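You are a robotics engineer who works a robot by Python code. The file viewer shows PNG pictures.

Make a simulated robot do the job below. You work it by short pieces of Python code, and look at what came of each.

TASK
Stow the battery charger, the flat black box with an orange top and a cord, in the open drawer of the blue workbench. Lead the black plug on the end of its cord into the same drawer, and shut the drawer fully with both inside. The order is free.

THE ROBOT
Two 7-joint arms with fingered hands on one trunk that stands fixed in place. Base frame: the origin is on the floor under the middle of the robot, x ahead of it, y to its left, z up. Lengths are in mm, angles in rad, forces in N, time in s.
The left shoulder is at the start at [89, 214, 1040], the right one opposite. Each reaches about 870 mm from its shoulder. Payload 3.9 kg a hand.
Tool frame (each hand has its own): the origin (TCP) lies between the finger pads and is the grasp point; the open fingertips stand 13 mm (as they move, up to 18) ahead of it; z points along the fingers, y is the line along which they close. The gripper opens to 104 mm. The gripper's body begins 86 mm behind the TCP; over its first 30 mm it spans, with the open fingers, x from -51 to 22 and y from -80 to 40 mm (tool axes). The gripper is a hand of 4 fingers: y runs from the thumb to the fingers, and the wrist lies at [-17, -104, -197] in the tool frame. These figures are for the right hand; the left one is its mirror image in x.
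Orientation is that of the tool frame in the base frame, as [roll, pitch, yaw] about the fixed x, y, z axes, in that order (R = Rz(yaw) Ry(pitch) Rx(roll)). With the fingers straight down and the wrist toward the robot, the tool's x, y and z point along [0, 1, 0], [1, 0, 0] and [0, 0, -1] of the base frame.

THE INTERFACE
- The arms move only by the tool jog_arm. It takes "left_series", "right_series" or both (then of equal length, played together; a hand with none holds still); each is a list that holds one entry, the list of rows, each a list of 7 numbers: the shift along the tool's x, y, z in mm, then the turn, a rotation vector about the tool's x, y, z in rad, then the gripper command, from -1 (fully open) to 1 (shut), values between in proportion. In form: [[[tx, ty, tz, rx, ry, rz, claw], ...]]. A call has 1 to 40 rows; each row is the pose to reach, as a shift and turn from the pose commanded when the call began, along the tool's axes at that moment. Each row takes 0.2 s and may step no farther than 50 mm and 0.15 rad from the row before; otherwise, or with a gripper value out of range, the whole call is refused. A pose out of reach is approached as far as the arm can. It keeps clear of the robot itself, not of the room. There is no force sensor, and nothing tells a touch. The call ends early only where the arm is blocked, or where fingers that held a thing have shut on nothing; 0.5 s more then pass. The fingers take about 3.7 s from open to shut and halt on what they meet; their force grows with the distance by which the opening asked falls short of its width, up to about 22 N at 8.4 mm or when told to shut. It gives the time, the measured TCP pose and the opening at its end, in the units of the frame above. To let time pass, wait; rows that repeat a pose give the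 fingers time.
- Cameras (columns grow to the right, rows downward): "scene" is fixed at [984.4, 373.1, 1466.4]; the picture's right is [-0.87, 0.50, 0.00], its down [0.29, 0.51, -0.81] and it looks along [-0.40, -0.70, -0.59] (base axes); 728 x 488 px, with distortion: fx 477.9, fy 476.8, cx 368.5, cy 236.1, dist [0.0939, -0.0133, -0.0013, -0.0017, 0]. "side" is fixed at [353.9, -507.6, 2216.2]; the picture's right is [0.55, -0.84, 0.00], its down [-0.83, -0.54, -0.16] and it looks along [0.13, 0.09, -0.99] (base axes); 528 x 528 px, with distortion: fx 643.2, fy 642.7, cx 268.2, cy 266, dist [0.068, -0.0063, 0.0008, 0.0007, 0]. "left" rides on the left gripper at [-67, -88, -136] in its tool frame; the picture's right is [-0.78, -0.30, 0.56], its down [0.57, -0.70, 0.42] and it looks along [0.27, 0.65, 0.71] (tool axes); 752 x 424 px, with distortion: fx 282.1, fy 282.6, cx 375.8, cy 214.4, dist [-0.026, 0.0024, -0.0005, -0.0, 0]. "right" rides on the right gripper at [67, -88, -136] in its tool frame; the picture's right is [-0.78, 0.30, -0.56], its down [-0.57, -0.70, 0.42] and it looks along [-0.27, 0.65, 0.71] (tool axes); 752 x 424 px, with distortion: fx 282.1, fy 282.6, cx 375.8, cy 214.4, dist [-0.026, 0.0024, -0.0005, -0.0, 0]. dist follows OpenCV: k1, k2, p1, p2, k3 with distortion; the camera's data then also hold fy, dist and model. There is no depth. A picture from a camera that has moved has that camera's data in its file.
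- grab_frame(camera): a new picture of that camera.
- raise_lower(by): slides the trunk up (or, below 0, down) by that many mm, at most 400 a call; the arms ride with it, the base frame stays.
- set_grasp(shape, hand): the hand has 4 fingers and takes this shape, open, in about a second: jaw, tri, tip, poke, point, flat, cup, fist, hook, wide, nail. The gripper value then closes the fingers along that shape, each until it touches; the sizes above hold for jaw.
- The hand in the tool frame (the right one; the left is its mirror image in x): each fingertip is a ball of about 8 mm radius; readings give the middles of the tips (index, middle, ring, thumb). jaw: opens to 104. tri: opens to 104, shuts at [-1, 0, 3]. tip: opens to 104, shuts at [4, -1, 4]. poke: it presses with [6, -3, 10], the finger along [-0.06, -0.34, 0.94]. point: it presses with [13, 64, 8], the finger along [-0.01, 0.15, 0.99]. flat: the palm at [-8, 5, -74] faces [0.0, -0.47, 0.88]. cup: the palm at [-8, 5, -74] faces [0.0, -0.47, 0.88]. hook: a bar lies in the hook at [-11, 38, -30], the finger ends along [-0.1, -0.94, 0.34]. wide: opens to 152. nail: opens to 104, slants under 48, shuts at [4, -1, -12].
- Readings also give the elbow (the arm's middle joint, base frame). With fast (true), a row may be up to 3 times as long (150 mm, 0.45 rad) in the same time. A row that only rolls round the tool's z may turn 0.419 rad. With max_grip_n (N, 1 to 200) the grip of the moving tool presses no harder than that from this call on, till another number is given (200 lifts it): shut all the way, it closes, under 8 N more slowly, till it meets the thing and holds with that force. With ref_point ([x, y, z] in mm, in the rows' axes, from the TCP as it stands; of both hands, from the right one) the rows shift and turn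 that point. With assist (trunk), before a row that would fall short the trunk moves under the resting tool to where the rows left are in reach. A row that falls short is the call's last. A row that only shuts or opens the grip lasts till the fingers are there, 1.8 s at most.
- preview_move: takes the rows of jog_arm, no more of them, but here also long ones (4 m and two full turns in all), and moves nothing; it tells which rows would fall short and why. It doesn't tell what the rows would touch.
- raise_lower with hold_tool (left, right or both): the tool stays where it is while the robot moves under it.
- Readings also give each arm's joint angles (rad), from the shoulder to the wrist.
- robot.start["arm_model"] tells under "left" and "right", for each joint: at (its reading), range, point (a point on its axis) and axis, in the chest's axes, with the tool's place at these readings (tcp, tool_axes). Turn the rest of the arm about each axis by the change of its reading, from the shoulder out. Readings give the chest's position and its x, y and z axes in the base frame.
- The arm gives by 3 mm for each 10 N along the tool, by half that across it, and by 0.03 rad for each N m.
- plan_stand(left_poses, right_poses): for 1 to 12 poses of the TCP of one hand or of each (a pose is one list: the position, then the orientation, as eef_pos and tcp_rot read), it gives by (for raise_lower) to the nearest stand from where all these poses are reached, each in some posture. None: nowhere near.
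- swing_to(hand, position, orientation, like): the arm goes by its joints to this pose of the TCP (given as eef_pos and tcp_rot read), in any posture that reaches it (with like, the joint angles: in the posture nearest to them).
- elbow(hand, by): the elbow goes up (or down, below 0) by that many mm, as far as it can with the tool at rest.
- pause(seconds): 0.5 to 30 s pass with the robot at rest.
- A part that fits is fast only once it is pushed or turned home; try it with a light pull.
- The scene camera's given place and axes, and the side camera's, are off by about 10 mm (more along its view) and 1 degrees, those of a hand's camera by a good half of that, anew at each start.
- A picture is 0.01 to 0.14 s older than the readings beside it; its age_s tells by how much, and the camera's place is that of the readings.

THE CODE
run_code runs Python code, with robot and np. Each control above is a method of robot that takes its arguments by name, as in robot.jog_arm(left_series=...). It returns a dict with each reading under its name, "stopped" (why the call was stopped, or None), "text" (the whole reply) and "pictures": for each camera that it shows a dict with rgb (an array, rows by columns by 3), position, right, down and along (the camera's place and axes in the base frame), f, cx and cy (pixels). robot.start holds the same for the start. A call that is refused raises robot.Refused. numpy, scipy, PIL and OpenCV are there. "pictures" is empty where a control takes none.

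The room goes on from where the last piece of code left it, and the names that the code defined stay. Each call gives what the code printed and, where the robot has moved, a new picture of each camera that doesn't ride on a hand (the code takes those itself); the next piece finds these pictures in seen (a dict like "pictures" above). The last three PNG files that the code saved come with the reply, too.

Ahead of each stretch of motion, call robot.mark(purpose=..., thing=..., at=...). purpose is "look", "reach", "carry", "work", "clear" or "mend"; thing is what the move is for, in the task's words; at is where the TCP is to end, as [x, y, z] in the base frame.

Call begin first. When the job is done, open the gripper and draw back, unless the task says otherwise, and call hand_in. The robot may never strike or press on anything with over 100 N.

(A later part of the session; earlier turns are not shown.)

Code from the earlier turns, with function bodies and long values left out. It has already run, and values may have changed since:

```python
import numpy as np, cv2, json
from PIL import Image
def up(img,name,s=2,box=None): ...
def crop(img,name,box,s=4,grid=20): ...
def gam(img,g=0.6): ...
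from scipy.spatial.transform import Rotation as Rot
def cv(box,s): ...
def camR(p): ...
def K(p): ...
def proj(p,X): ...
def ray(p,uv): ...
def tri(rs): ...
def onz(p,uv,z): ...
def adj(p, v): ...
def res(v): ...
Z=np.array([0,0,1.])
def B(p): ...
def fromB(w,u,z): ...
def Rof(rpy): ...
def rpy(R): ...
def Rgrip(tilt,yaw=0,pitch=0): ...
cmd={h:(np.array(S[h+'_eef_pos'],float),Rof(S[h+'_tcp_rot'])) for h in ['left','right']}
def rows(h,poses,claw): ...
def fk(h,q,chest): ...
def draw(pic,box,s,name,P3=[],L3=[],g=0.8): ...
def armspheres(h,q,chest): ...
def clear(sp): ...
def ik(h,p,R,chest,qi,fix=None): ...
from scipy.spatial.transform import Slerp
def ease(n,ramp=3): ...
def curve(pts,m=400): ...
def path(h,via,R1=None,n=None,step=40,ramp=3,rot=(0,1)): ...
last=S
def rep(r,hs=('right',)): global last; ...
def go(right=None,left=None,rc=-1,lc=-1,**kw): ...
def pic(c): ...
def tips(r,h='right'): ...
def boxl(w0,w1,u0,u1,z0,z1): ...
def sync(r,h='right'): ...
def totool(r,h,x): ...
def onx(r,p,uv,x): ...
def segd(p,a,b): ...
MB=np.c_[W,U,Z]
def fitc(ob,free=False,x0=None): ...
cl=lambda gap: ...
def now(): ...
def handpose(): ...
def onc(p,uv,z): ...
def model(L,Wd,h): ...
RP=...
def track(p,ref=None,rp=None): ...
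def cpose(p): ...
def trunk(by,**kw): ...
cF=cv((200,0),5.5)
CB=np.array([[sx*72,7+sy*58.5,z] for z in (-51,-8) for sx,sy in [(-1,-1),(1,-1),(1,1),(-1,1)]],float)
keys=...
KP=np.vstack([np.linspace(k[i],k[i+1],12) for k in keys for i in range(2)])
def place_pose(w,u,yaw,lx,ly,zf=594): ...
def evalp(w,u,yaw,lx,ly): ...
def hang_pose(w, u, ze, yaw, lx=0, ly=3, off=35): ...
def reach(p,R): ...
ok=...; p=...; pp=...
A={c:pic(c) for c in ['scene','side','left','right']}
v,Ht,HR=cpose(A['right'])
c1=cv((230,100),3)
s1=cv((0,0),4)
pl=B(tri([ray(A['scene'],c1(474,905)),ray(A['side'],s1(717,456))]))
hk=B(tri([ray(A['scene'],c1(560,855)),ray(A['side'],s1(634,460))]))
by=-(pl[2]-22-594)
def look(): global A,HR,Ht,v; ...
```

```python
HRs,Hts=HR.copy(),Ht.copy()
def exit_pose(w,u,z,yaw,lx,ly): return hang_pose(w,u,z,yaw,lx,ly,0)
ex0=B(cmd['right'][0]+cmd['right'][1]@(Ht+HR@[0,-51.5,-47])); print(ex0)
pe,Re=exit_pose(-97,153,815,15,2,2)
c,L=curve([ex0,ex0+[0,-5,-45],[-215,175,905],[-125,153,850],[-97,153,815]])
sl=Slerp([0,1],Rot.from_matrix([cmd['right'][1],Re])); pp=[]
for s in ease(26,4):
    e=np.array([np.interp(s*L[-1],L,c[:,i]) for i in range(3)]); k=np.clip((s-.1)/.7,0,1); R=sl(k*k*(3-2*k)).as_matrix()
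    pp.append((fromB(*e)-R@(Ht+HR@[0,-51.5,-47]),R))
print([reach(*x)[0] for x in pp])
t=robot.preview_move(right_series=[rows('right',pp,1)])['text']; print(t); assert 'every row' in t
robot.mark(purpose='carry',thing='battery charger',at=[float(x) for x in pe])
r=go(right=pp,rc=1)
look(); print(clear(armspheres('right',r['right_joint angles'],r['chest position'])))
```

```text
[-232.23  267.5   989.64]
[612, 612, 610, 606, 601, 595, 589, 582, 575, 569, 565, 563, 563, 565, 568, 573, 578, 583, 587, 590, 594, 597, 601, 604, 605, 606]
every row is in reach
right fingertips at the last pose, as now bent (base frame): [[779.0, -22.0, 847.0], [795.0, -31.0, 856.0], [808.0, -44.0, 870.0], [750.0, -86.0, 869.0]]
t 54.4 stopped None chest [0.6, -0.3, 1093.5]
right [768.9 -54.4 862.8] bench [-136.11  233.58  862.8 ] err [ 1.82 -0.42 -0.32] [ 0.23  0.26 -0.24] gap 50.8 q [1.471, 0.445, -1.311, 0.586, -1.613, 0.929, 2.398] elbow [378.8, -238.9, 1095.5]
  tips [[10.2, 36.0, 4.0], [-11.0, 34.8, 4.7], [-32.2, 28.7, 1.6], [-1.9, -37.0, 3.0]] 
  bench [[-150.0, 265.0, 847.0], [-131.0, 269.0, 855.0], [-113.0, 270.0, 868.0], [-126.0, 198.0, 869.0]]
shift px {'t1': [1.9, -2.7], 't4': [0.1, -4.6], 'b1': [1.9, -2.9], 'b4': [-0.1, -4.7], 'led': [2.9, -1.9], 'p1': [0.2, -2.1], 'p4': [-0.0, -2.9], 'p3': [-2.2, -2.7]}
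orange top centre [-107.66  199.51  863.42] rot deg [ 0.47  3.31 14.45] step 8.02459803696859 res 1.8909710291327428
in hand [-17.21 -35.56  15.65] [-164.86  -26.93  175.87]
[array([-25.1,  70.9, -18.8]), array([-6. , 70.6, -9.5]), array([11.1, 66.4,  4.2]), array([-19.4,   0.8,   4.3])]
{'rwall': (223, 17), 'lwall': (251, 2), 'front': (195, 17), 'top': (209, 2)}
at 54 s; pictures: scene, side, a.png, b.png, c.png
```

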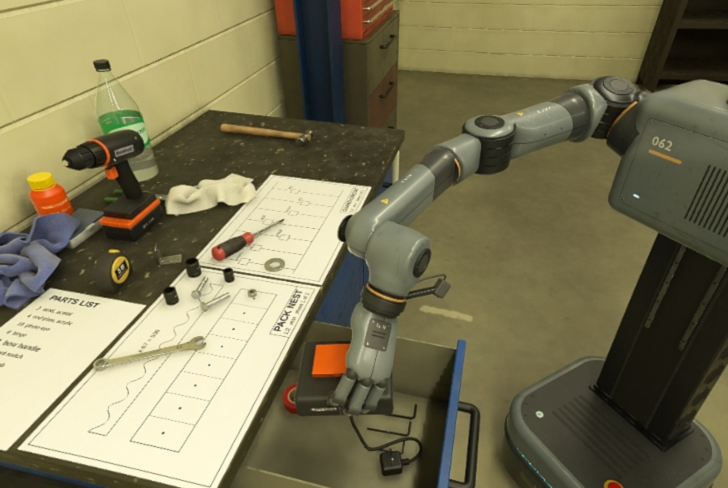

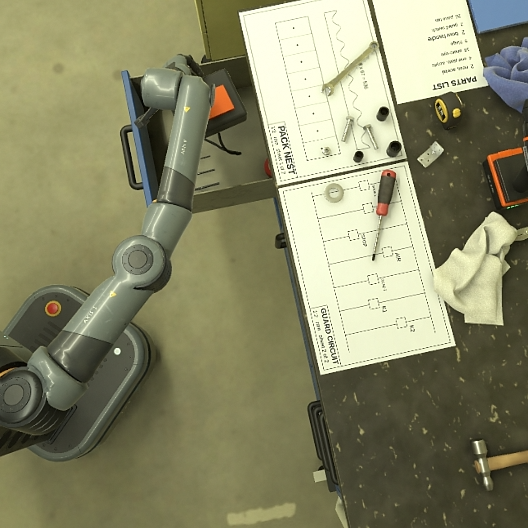

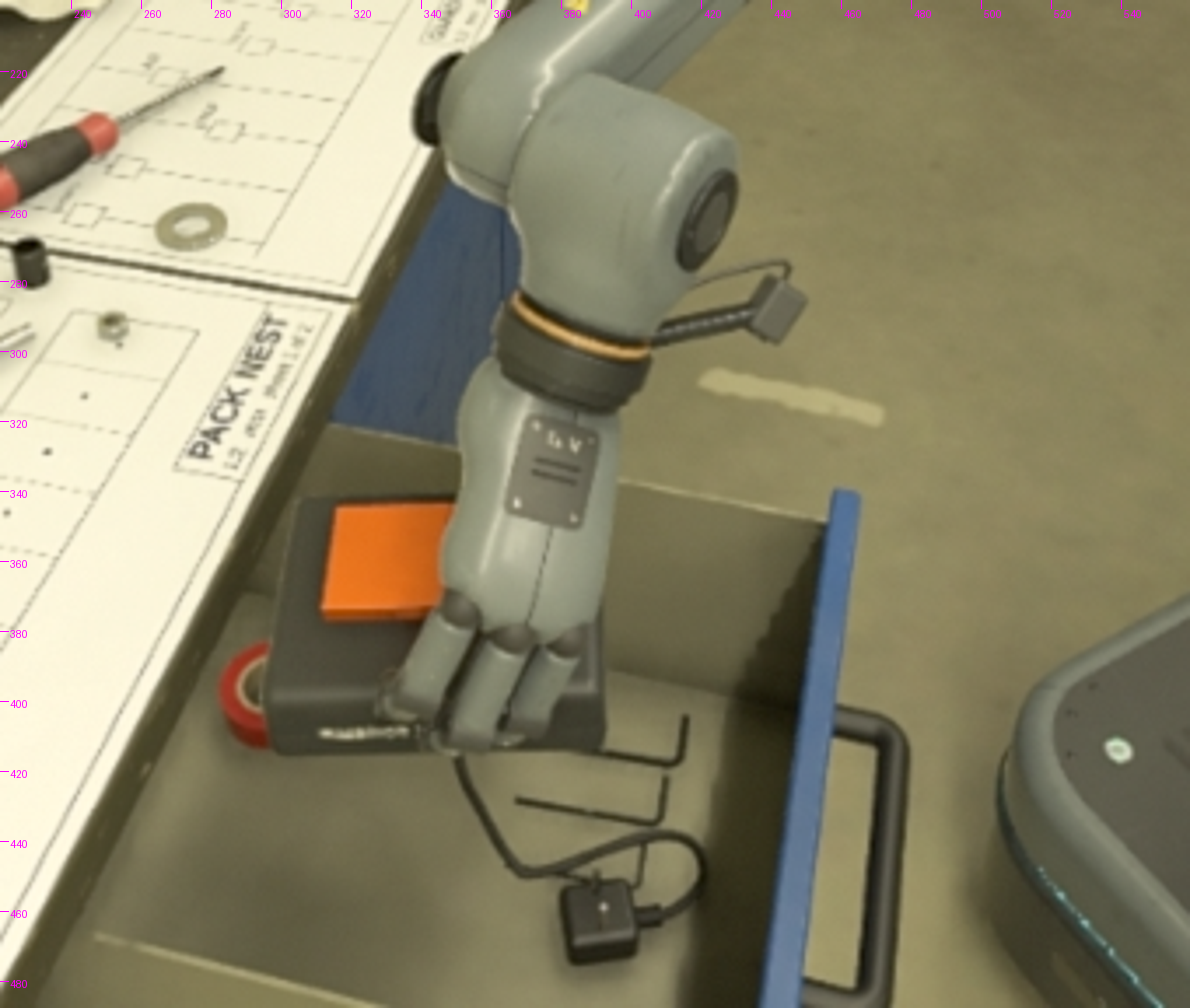

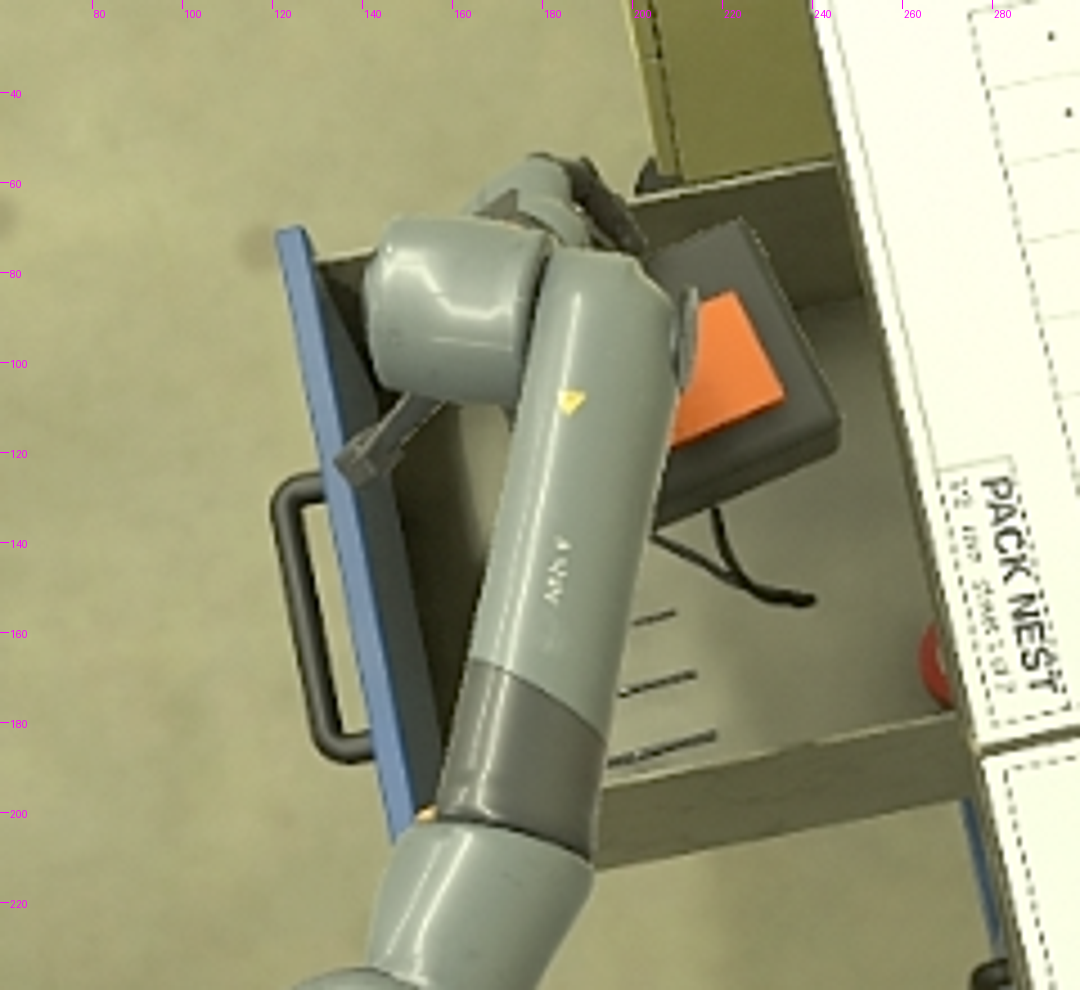

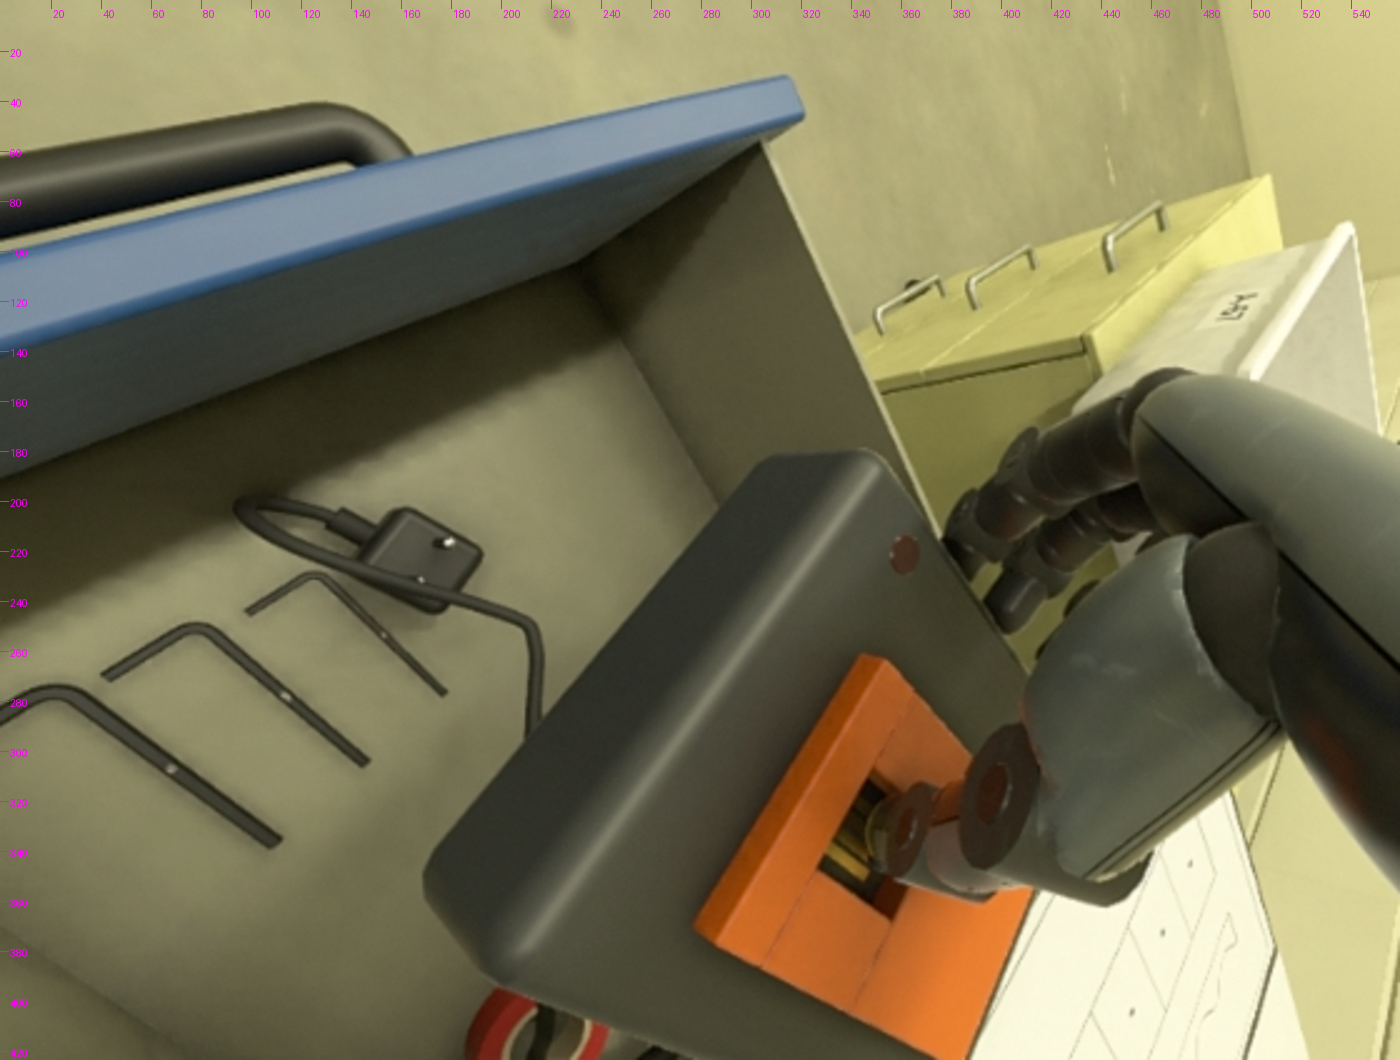

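```python
A={c:pic(c) for c in ['scene','side','left','right']}
c2=cv((220,200),3.5); s2=cv((60,20),4.5); r2=cv((0,0),2.5)
def T3(**o): 
    x=tri([ray(A[c],uv) for c,uv in o.items()]); return B(x).round(),[round(float(np.linalg.norm(proj(A[c],x)[0]-uv)),1) for c,uv in o.items()]
print('kink',T3(scene=c2(524,872),right=r2(531,624)))
print('plug',T3(scene=c2(600,915),right=r2(423,560)))
print('U',T3(scene=c2(700,860),right=r2(241,510)))
print('key2 tip',T3(scene=c2(515,800),right=r2(367,764)))
crop(gam(A['left']['rgb'],.6),'a.png',(490,0,752,220),5)
crop(gam(A['side']['rgb'],.6),'b.png',(170,100,290,200),9)
```

```text
kink (array([-155.,  211.,  649.]), [0.2, 0.3])
plug (array([-194.,  201.,  610.]), [0.0, 0.0])
U (array([-242.,  165.,  620.]), [0.5, 1.2])
key2 tip (array([-131.,  137.,  592.]), [0.0, 0.0])
at 54 s; pictures: a.png, b.png
```

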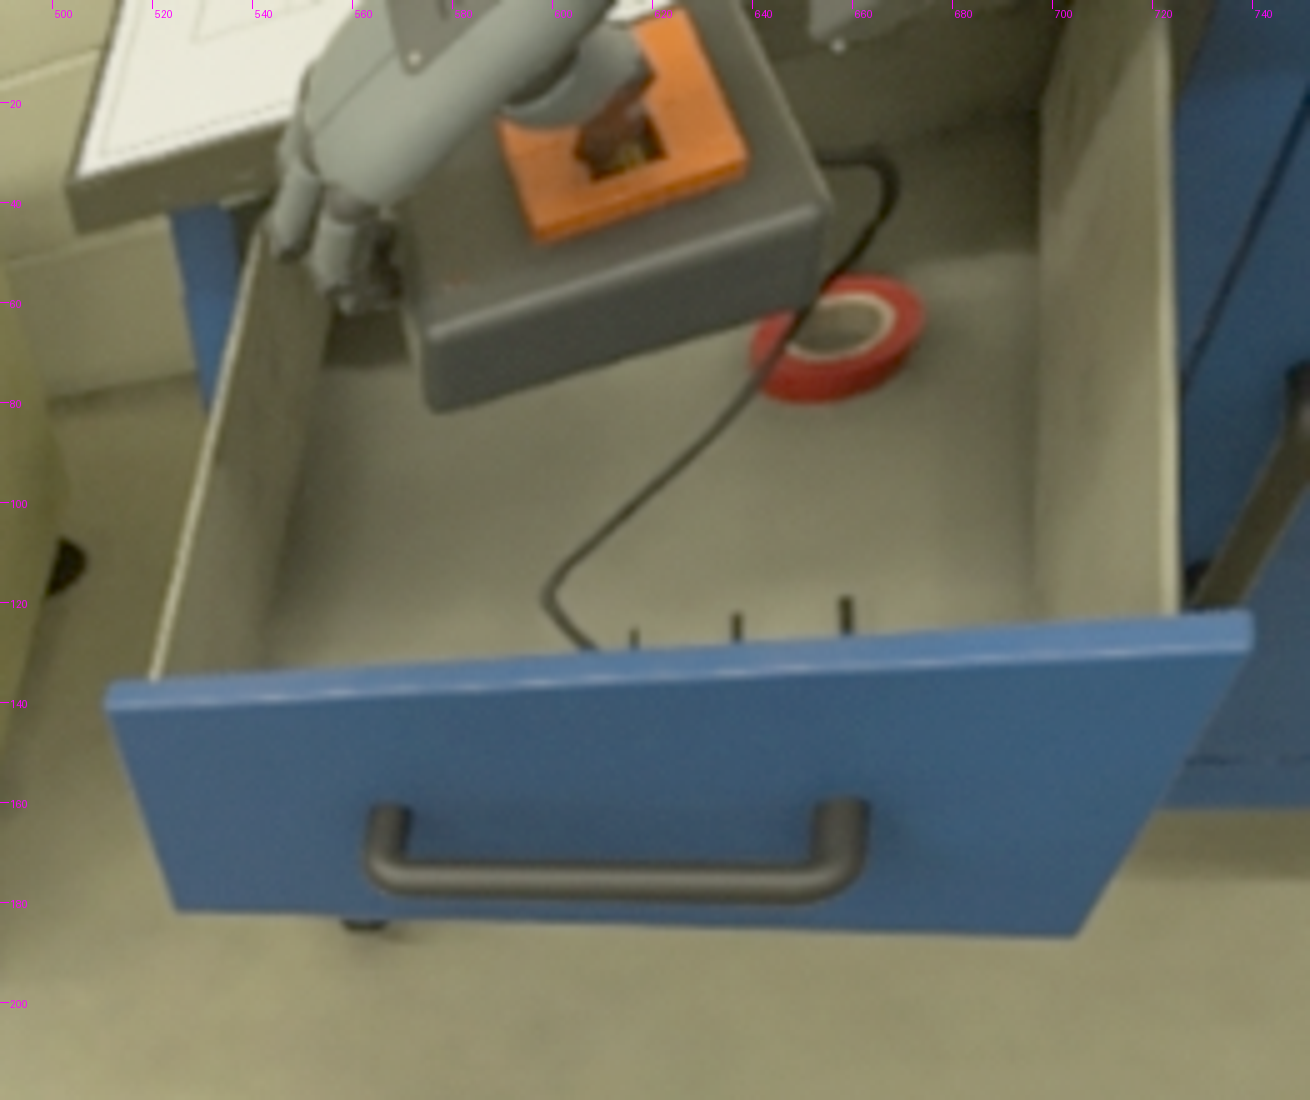

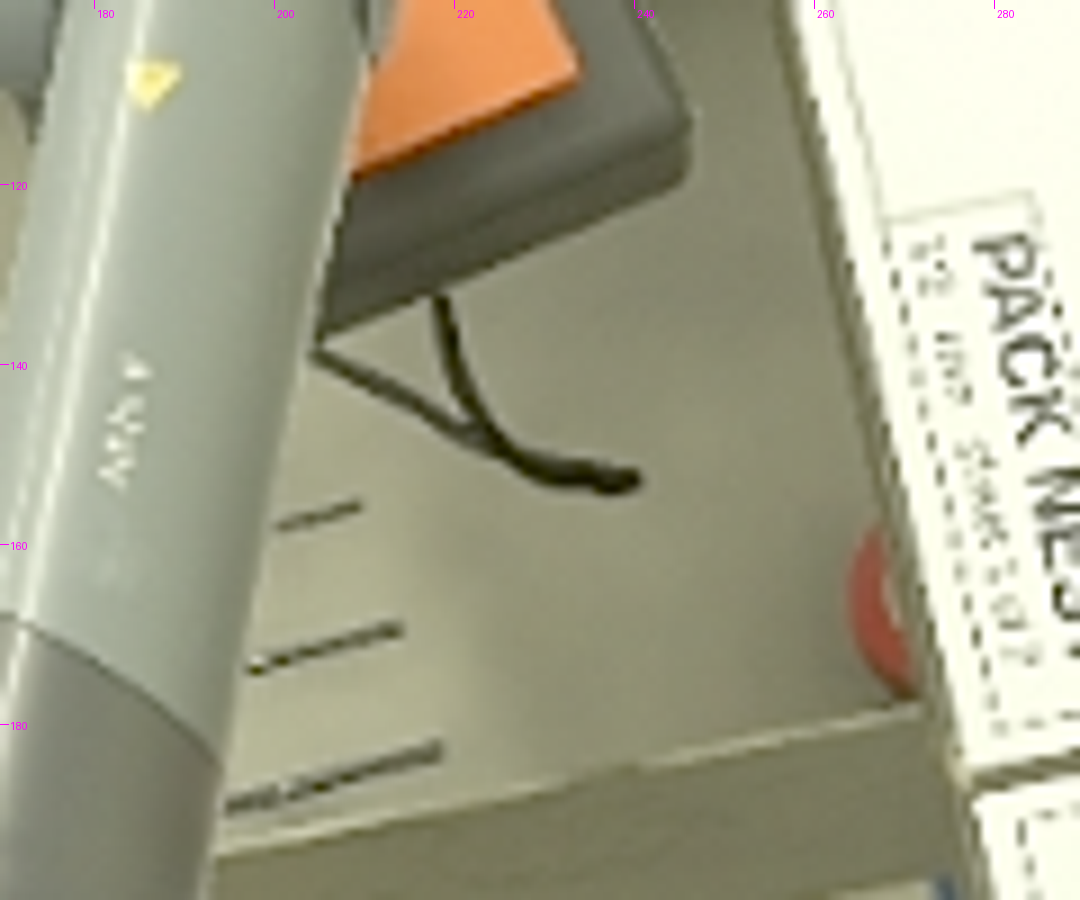

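```python
cc=np.array([B(cmd['right'][0]+cmd['right'][1]@(Ht+HR@x)) for x in CB]); print(cc.round())
assert cc[:,0].max()<-16
robot.mark(purpose='carry',thing='battery charger',at=[float(x) for x in cmd['right'][0]-Z*108])
r=trunk(-108)
look(); print(clear(armspheres('right',r['right_joint angles'],r['chest position'])))
im=[np.array(Image.open(n).resize((800,int(800*Image.open(n).size[1]/Image.open(n).size[0])))) for n in ['b.png']]
crop(gam(A['left']['rgb'],.6),'l.png',(490,0,752,200),800/262)
l=np.array(Image.open('l.png').resize((800,610))); Image.fromarray(np.vstack([im[0],l])).save('b.png')
crop(gam(A['scene']['rgb'],.8),'a.png',(220,240,500,488),4.5)
crop(gam(A['right']['rgb'],.7),'c.png',(0,0,560,424),2.5)
```

```text
[[-169.  134.  816.]
 [ -29.  170.  808.]
 [ -58.  283.  810.]
 [-198.  247.  818.]
 [-166.  134.  859.]
 [ -27.  169.  851.]
 [ -56.  283.  853.]
 [-195.  247.  861.]]
t 56.2 stopped None chest [0.9, -0.4, 986.6]
right [766.8 -54.2 755.4] bench [-137.76  232.26  755.4 ] err [-0.28 -0.22  0.28] [-0.09  0.16 -0.16] gap 50.7 q [1.459, 0.447, -1.281, 0.595, -1.639, 0.932, 2.4] elbow [383.1, -238.0, 984.3]
  tips [[10.2, 36.0, 4.0], [-11.0, 34.8, 4.7], [-32.2, 28.7, 1.6], [-2.6, -36.9, 2.9]] 
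  bench [[-152.0, 264.0, 740.0], [-133.0, 268.0, 748.0], [-114.0, 268.0, 761.0], [-127.0, 197.0, 762.0]]
shift px {'t1': [2.0, -2.3], 't4': [0.6, -4.0], 'b1': [1.8, -2.5], 'b4': [0.5, -4.1], 'led': [2.7, -1.7], 'p1': [0.4, -1.6], 'p4': [0.2, -2.6], 'p3': [-1.6, -2.4]}
orange top centre [-108.05  199.6   757.34] rot deg [ 0.75  3.01 14.62] step 8.024984850136743 res 1.825099083514658
in hand [-17.56 -35.55  15.59] [-164.88  -26.64  175.71]
[array([-25.1,  71. , -18.8]), array([-6. , 70.6, -9.6]), array([11.1, 66.3,  4. ]), array([-19.1,   1. ,   4.5])]
{'rwall': (130, 17), 'lwall': (167, 2), 'front': (90, 17), 'top': (144, 2)}
at 56 s; pictures: scene, side, b.png, a.png, c.png
```

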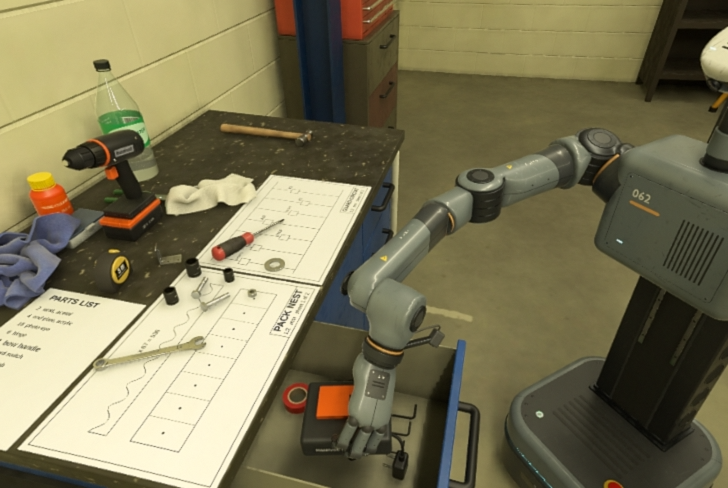

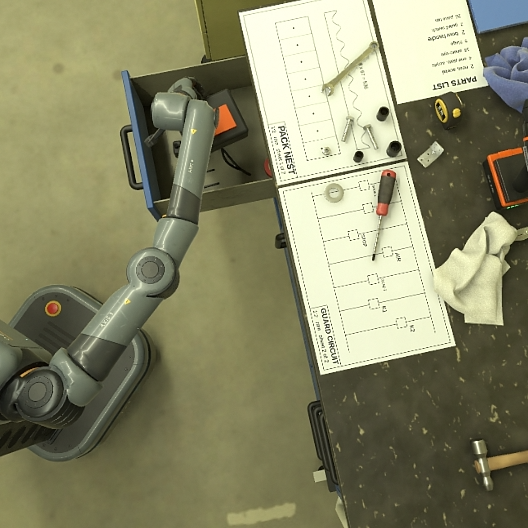

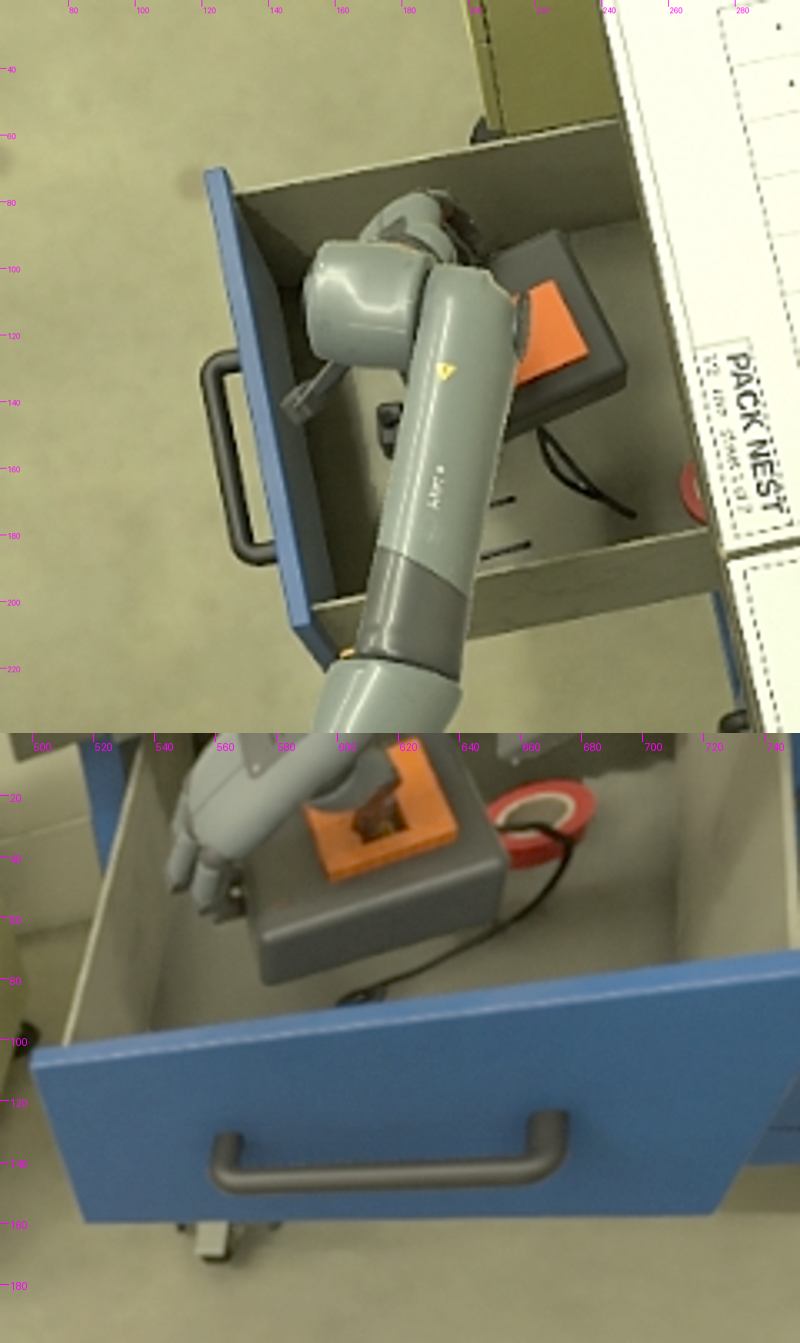

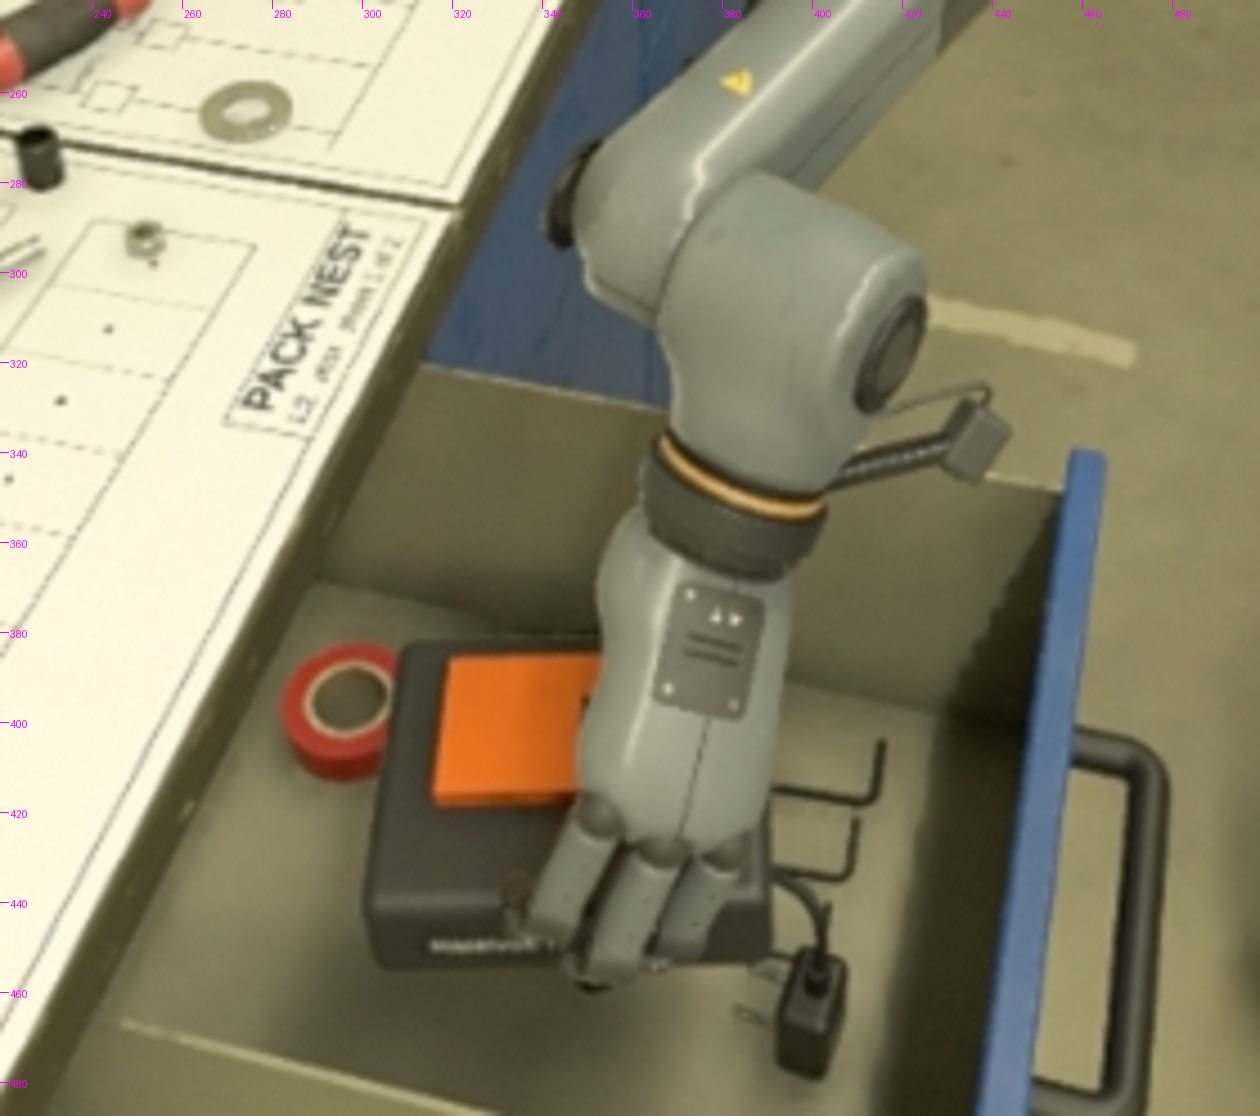

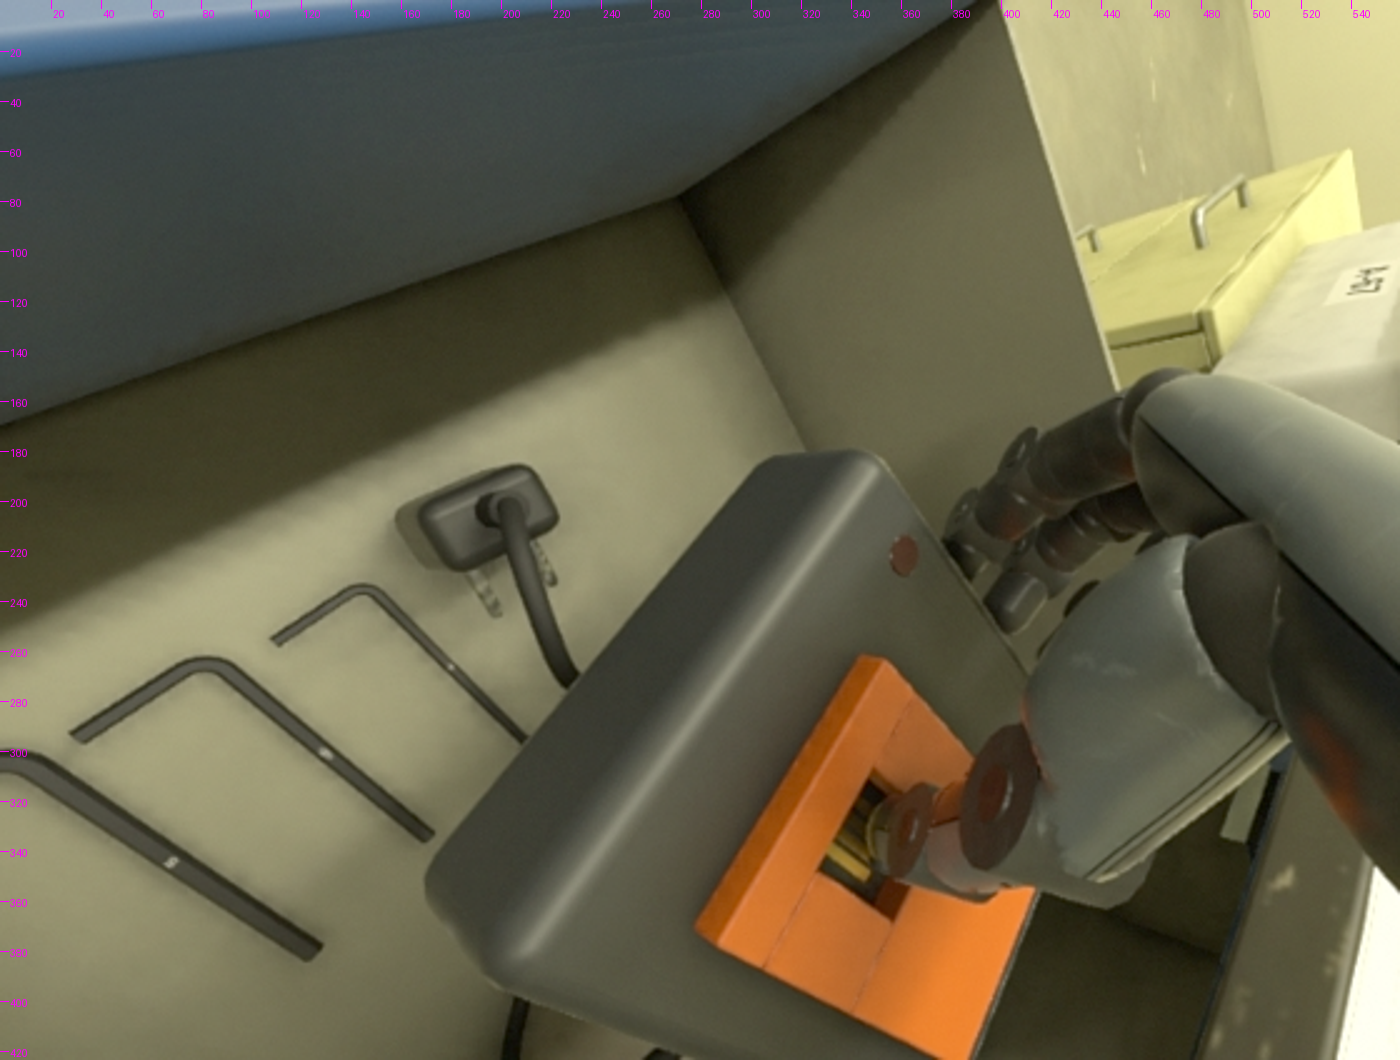

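```python
c3=cv((220,240),4.5)
print('kink',B(onz(A['scene'],c3(595,985),597)),'plug',T3(scene=c3(817,985),right=r2(497,512)))
print(evalp(-54,194,15,0,1))
pe,Re,cc=place_pose(-54,194,15,0,1,zf=648); print(B(pe),reach(pe,Re),cc.round())
p0=cmd['right'][0]
pp=path('right',[p0+(pe-p0)*[.7,.7,.35],pe],Re,step=10,ramp=3)
t=robot.preview_move(right_series=[rows('right',pp,1)])['text']; print(t); assert 'every row' in t
robot.mark(purpose='carry',thing='battery charger',at=[float(x) for x in pe-Z*50])
r=go(right=pp,rc=1)
look(); print(clear(armspheres('right',r['right_joint angles'],np.array(r['chest position'])-Z*52)))
crop(gam(A['scene']['rgb'],.8),'a.png',(220,240,500,488),4.5)
crop(gam(A['side']['rgb'],.7),'b.png',(110,50,290,230),6)
crop(gam(A['right']['rgb'],.7),'c.png',(0,0,560,424),2.5)
```

```text
kink [-119.66  207.1   597.  ] plug (array([-213.,  205.,  633.]), [0.1, 0.1])
{'key': np.float64(8.901953302395682), 'tape': np.float64(12.602112061585913), 'reach': np.float64(623.7001251867772), 'cam': np.float64(67.98296881094217), 'wmax': np.float64(31.401863732885445), 'umax': np.float64(269.33302554117057), 'hi': np.float64(2.5131465269687396), 'wz': np.float64(846.7554199642773)}
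[-80.61 218.33 698.04] (624, 901) [[-108.  119.  651.]
 [  31.  156.  648.]
 [   0.  269.  648.]
 [-139.  232.  651.]
 [-108.  119.  694.]
 [  31.  156.  691.]
 [   1.  269.  691.]
 [-138.  232.  694.]]
every row is in reach
right fingertips at the last pose, as now bent (base frame): [[810.0, -72.0, 681.0], [826.0, -81.0, 691.0], [839.0, -93.0, 704.0], [782.0, -136.0, 705.0]]
t 59.0 stopped None chest [1.2, -0.1, 986.5]
right [ 797.  -103.4  696.6] bench [-81.8  218.06 696.6 ] err [-1.03  0.64 -1.44] [ 0.12  0.32 -0.25] gap 50.7 q [1.391, 0.278, -1.211, 0.185, -1.553, 0.833, 2.047] elbow [375.3, -199.1, 953.0]
  tips [[10.2, 36.0, 4.0], [-11.0, 34.8, 4.7], [-32.2, 28.7, 1.6], [-2.6, -36.9, 2.9]] 
  bench [[-96.0, 249.0, 680.0], [-77.0, 254.0, 689.0], [-59.0, 254.0, 702.0], [-71.0, 183.0, 704.0]]
shift px {'t1': [2.8, -2.8], 't4': [0.8, -3.1], 'b1': [2.0, -3.0], 'b4': [0.2, -3.8], 'led': [2.7, -1.6], 'p1': [5.9, 3.1], 'p4': [1.3, -3.0], 'p3': [-1.4, -1.8]}
orange top centre [-51.49 185.82 700.59] rot deg [ 0.02  1.14 14.86] step 8.187866751223241 res 4.971257953604095
in hand [-17.86 -36.12  14.45] [-164.8   -26.51  175.96]
[array([-25.2,  71.1, -20.2]), array([ -6. ,  70.8, -11. ]), array([11.2, 66.6,  2.5]), array([-18.8,   1.2,   3.3])]
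{'rwall': (62, 17), 'lwall': (129, 2), 'front': (68, 17), 'top': (45, 4)}
at 59 s; pictures: scene, side, a.png, b.png, c.png
```

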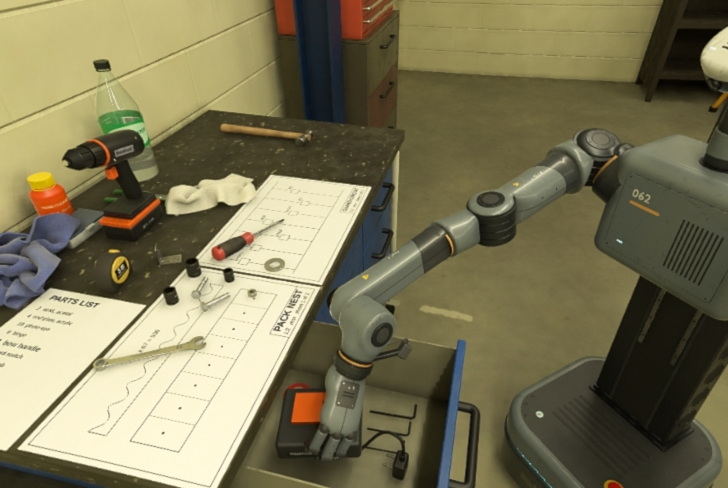

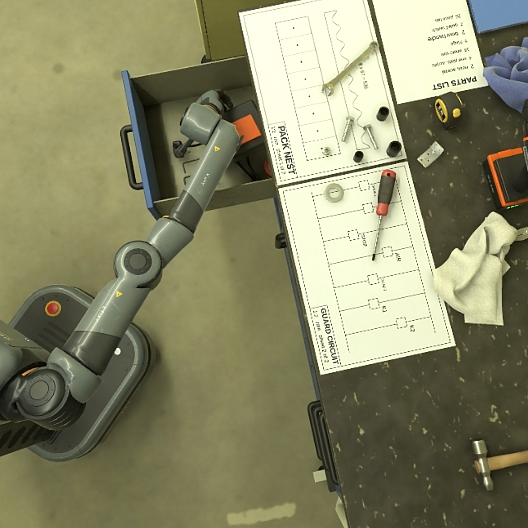

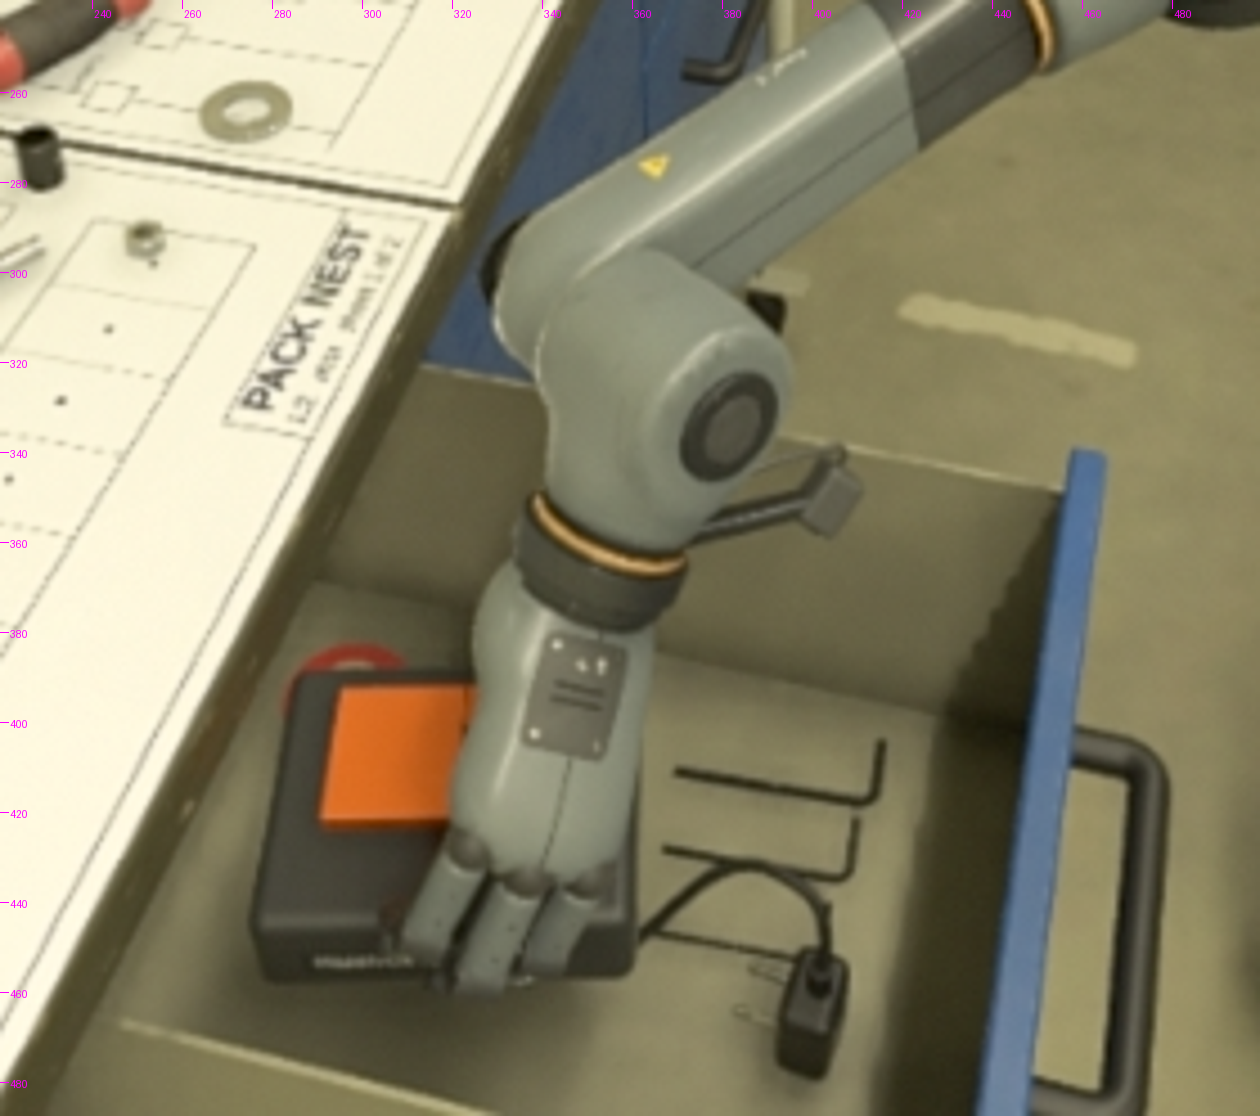

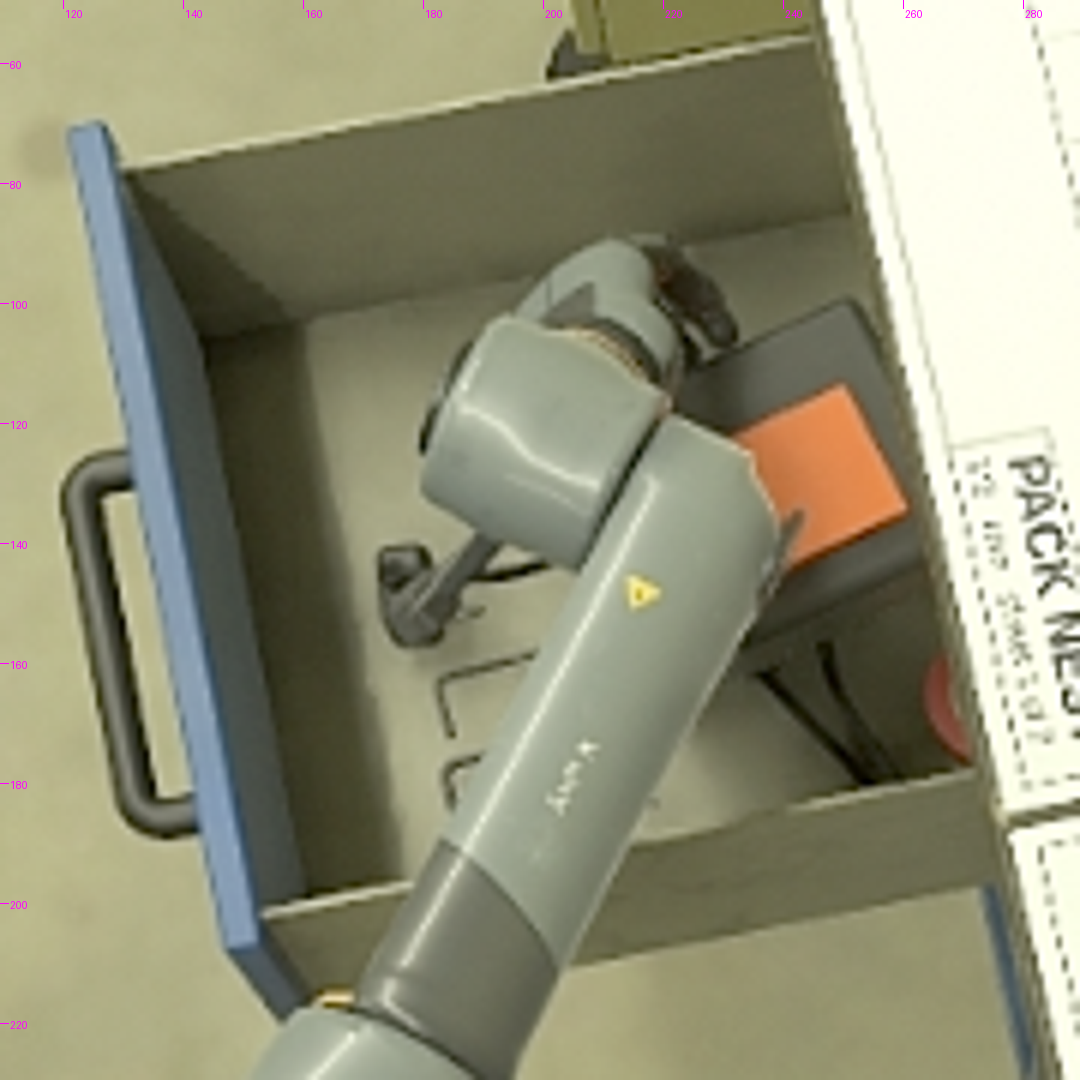

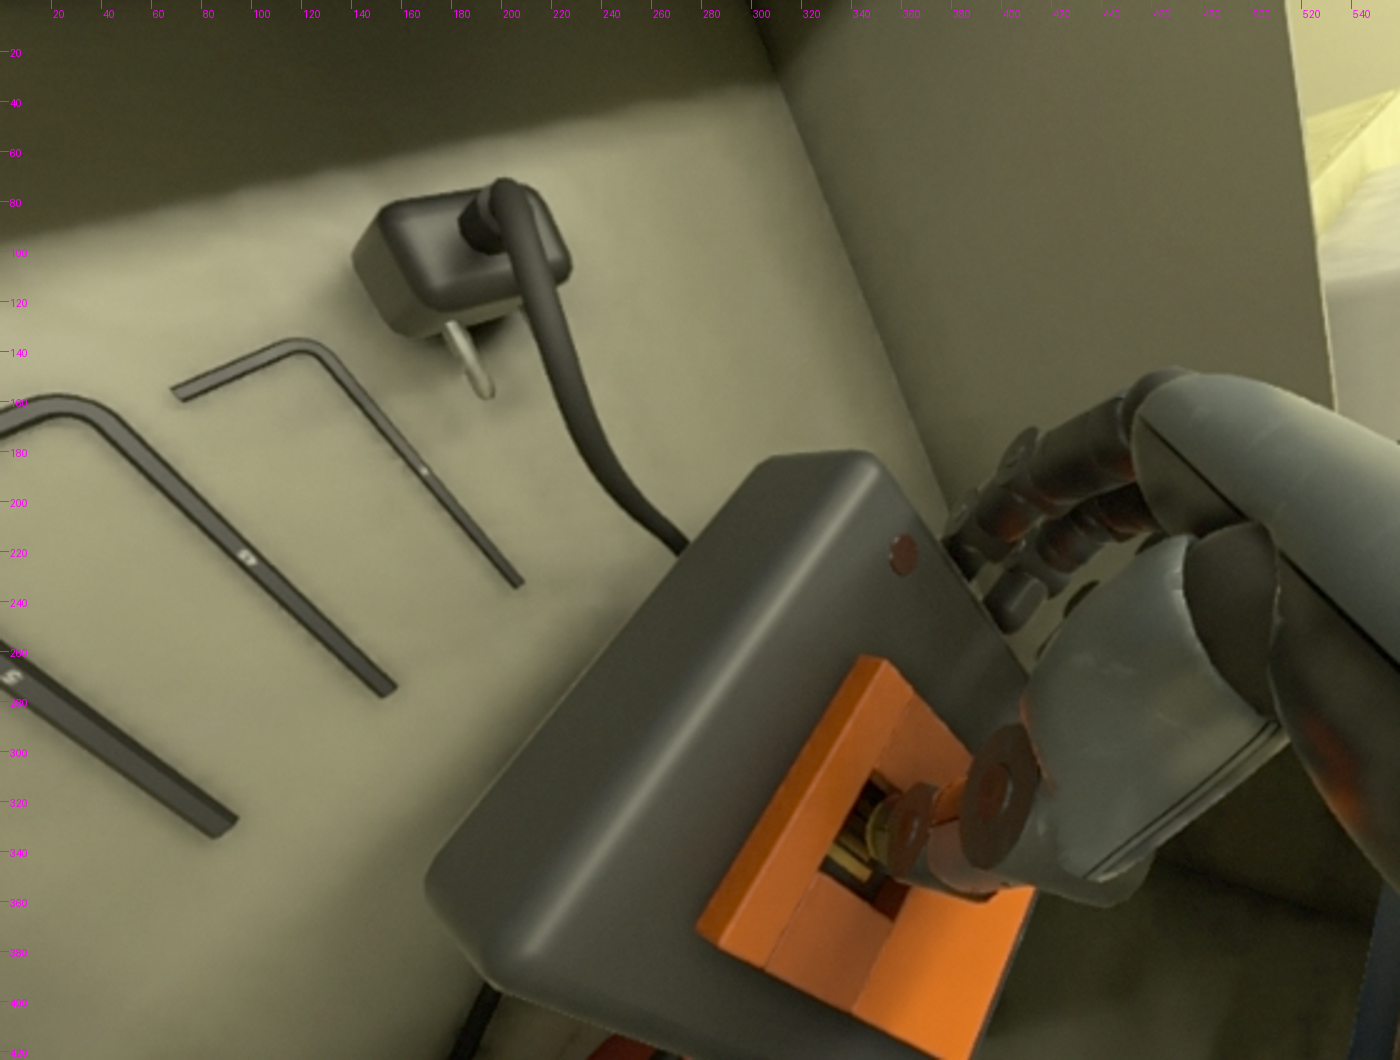

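```python
RP.pop('p1',None)
robot.mark(purpose='carry',thing='battery charger',at=[float(x) for x in cmd['right'][0]-Z*52])
r=trunk(-52)
look()
crop(gam(A['scene']['rgb'],.8),'a.png',(220,240,500,488),4.5)
crop(gam(A['side']['rgb'],.7),'b.png',(110,50,290,230),6)
crop(gam(A['right']['rgb'],.7),'c.png',(0,0,560,424),2.5)
```

```text
t 60.2 stopped None chest [0.2, -0.4, 932.9]
right [ 796.9 -103.8  647.5] bench [-81.59 217.71 647.5 ] err [-1.13  0.24  1.46] [ 0.15  0.34 -0.2 ] gap 50.5 q [1.395, 0.274, -1.171, 0.178, -1.593, 0.841, 2.047] elbow [378.0, -196.2, 902.4]
  tips [[10.7, 34.9, 4.9], [-11.0, 34.8, 4.7], [-32.2, 28.9, -0.5], [-4.0, -37.0, 3.7]] 
  bench [[-95.0, 247.0, 631.0], [-77.0, 253.0, 640.0], [-60.0, 254.0, 655.0], [-69.0, 183.0, 655.0]]
shift px {'t1': [6.9, -1.1], 't4': [7.3, 2.2], 'b1': [5.1, -1.6], 'b4': [5.9, 0.7], 'led': [5.6, -0.1], 'p4': [20.0, -8.0], 'p3': [1.0, -1.5]}
orange top centre [-52.44 185.   653.27] rot deg [-4.64  3.77 14.02] step 8.194358410865775 res 11.427858546764583
in hand [-18.68 -35.77  13.27] [-169.03  -29.94  176.05]
[array([-25.4,  70.3, -18.7]), array([-6.7, 70.8, -7.6]), array([ 8.7, 66.4,  8.4]), array([-17.5,  -0. ,   1. ])]
at 60 s; pictures: scene, side, a.png, b.png, c.png
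```

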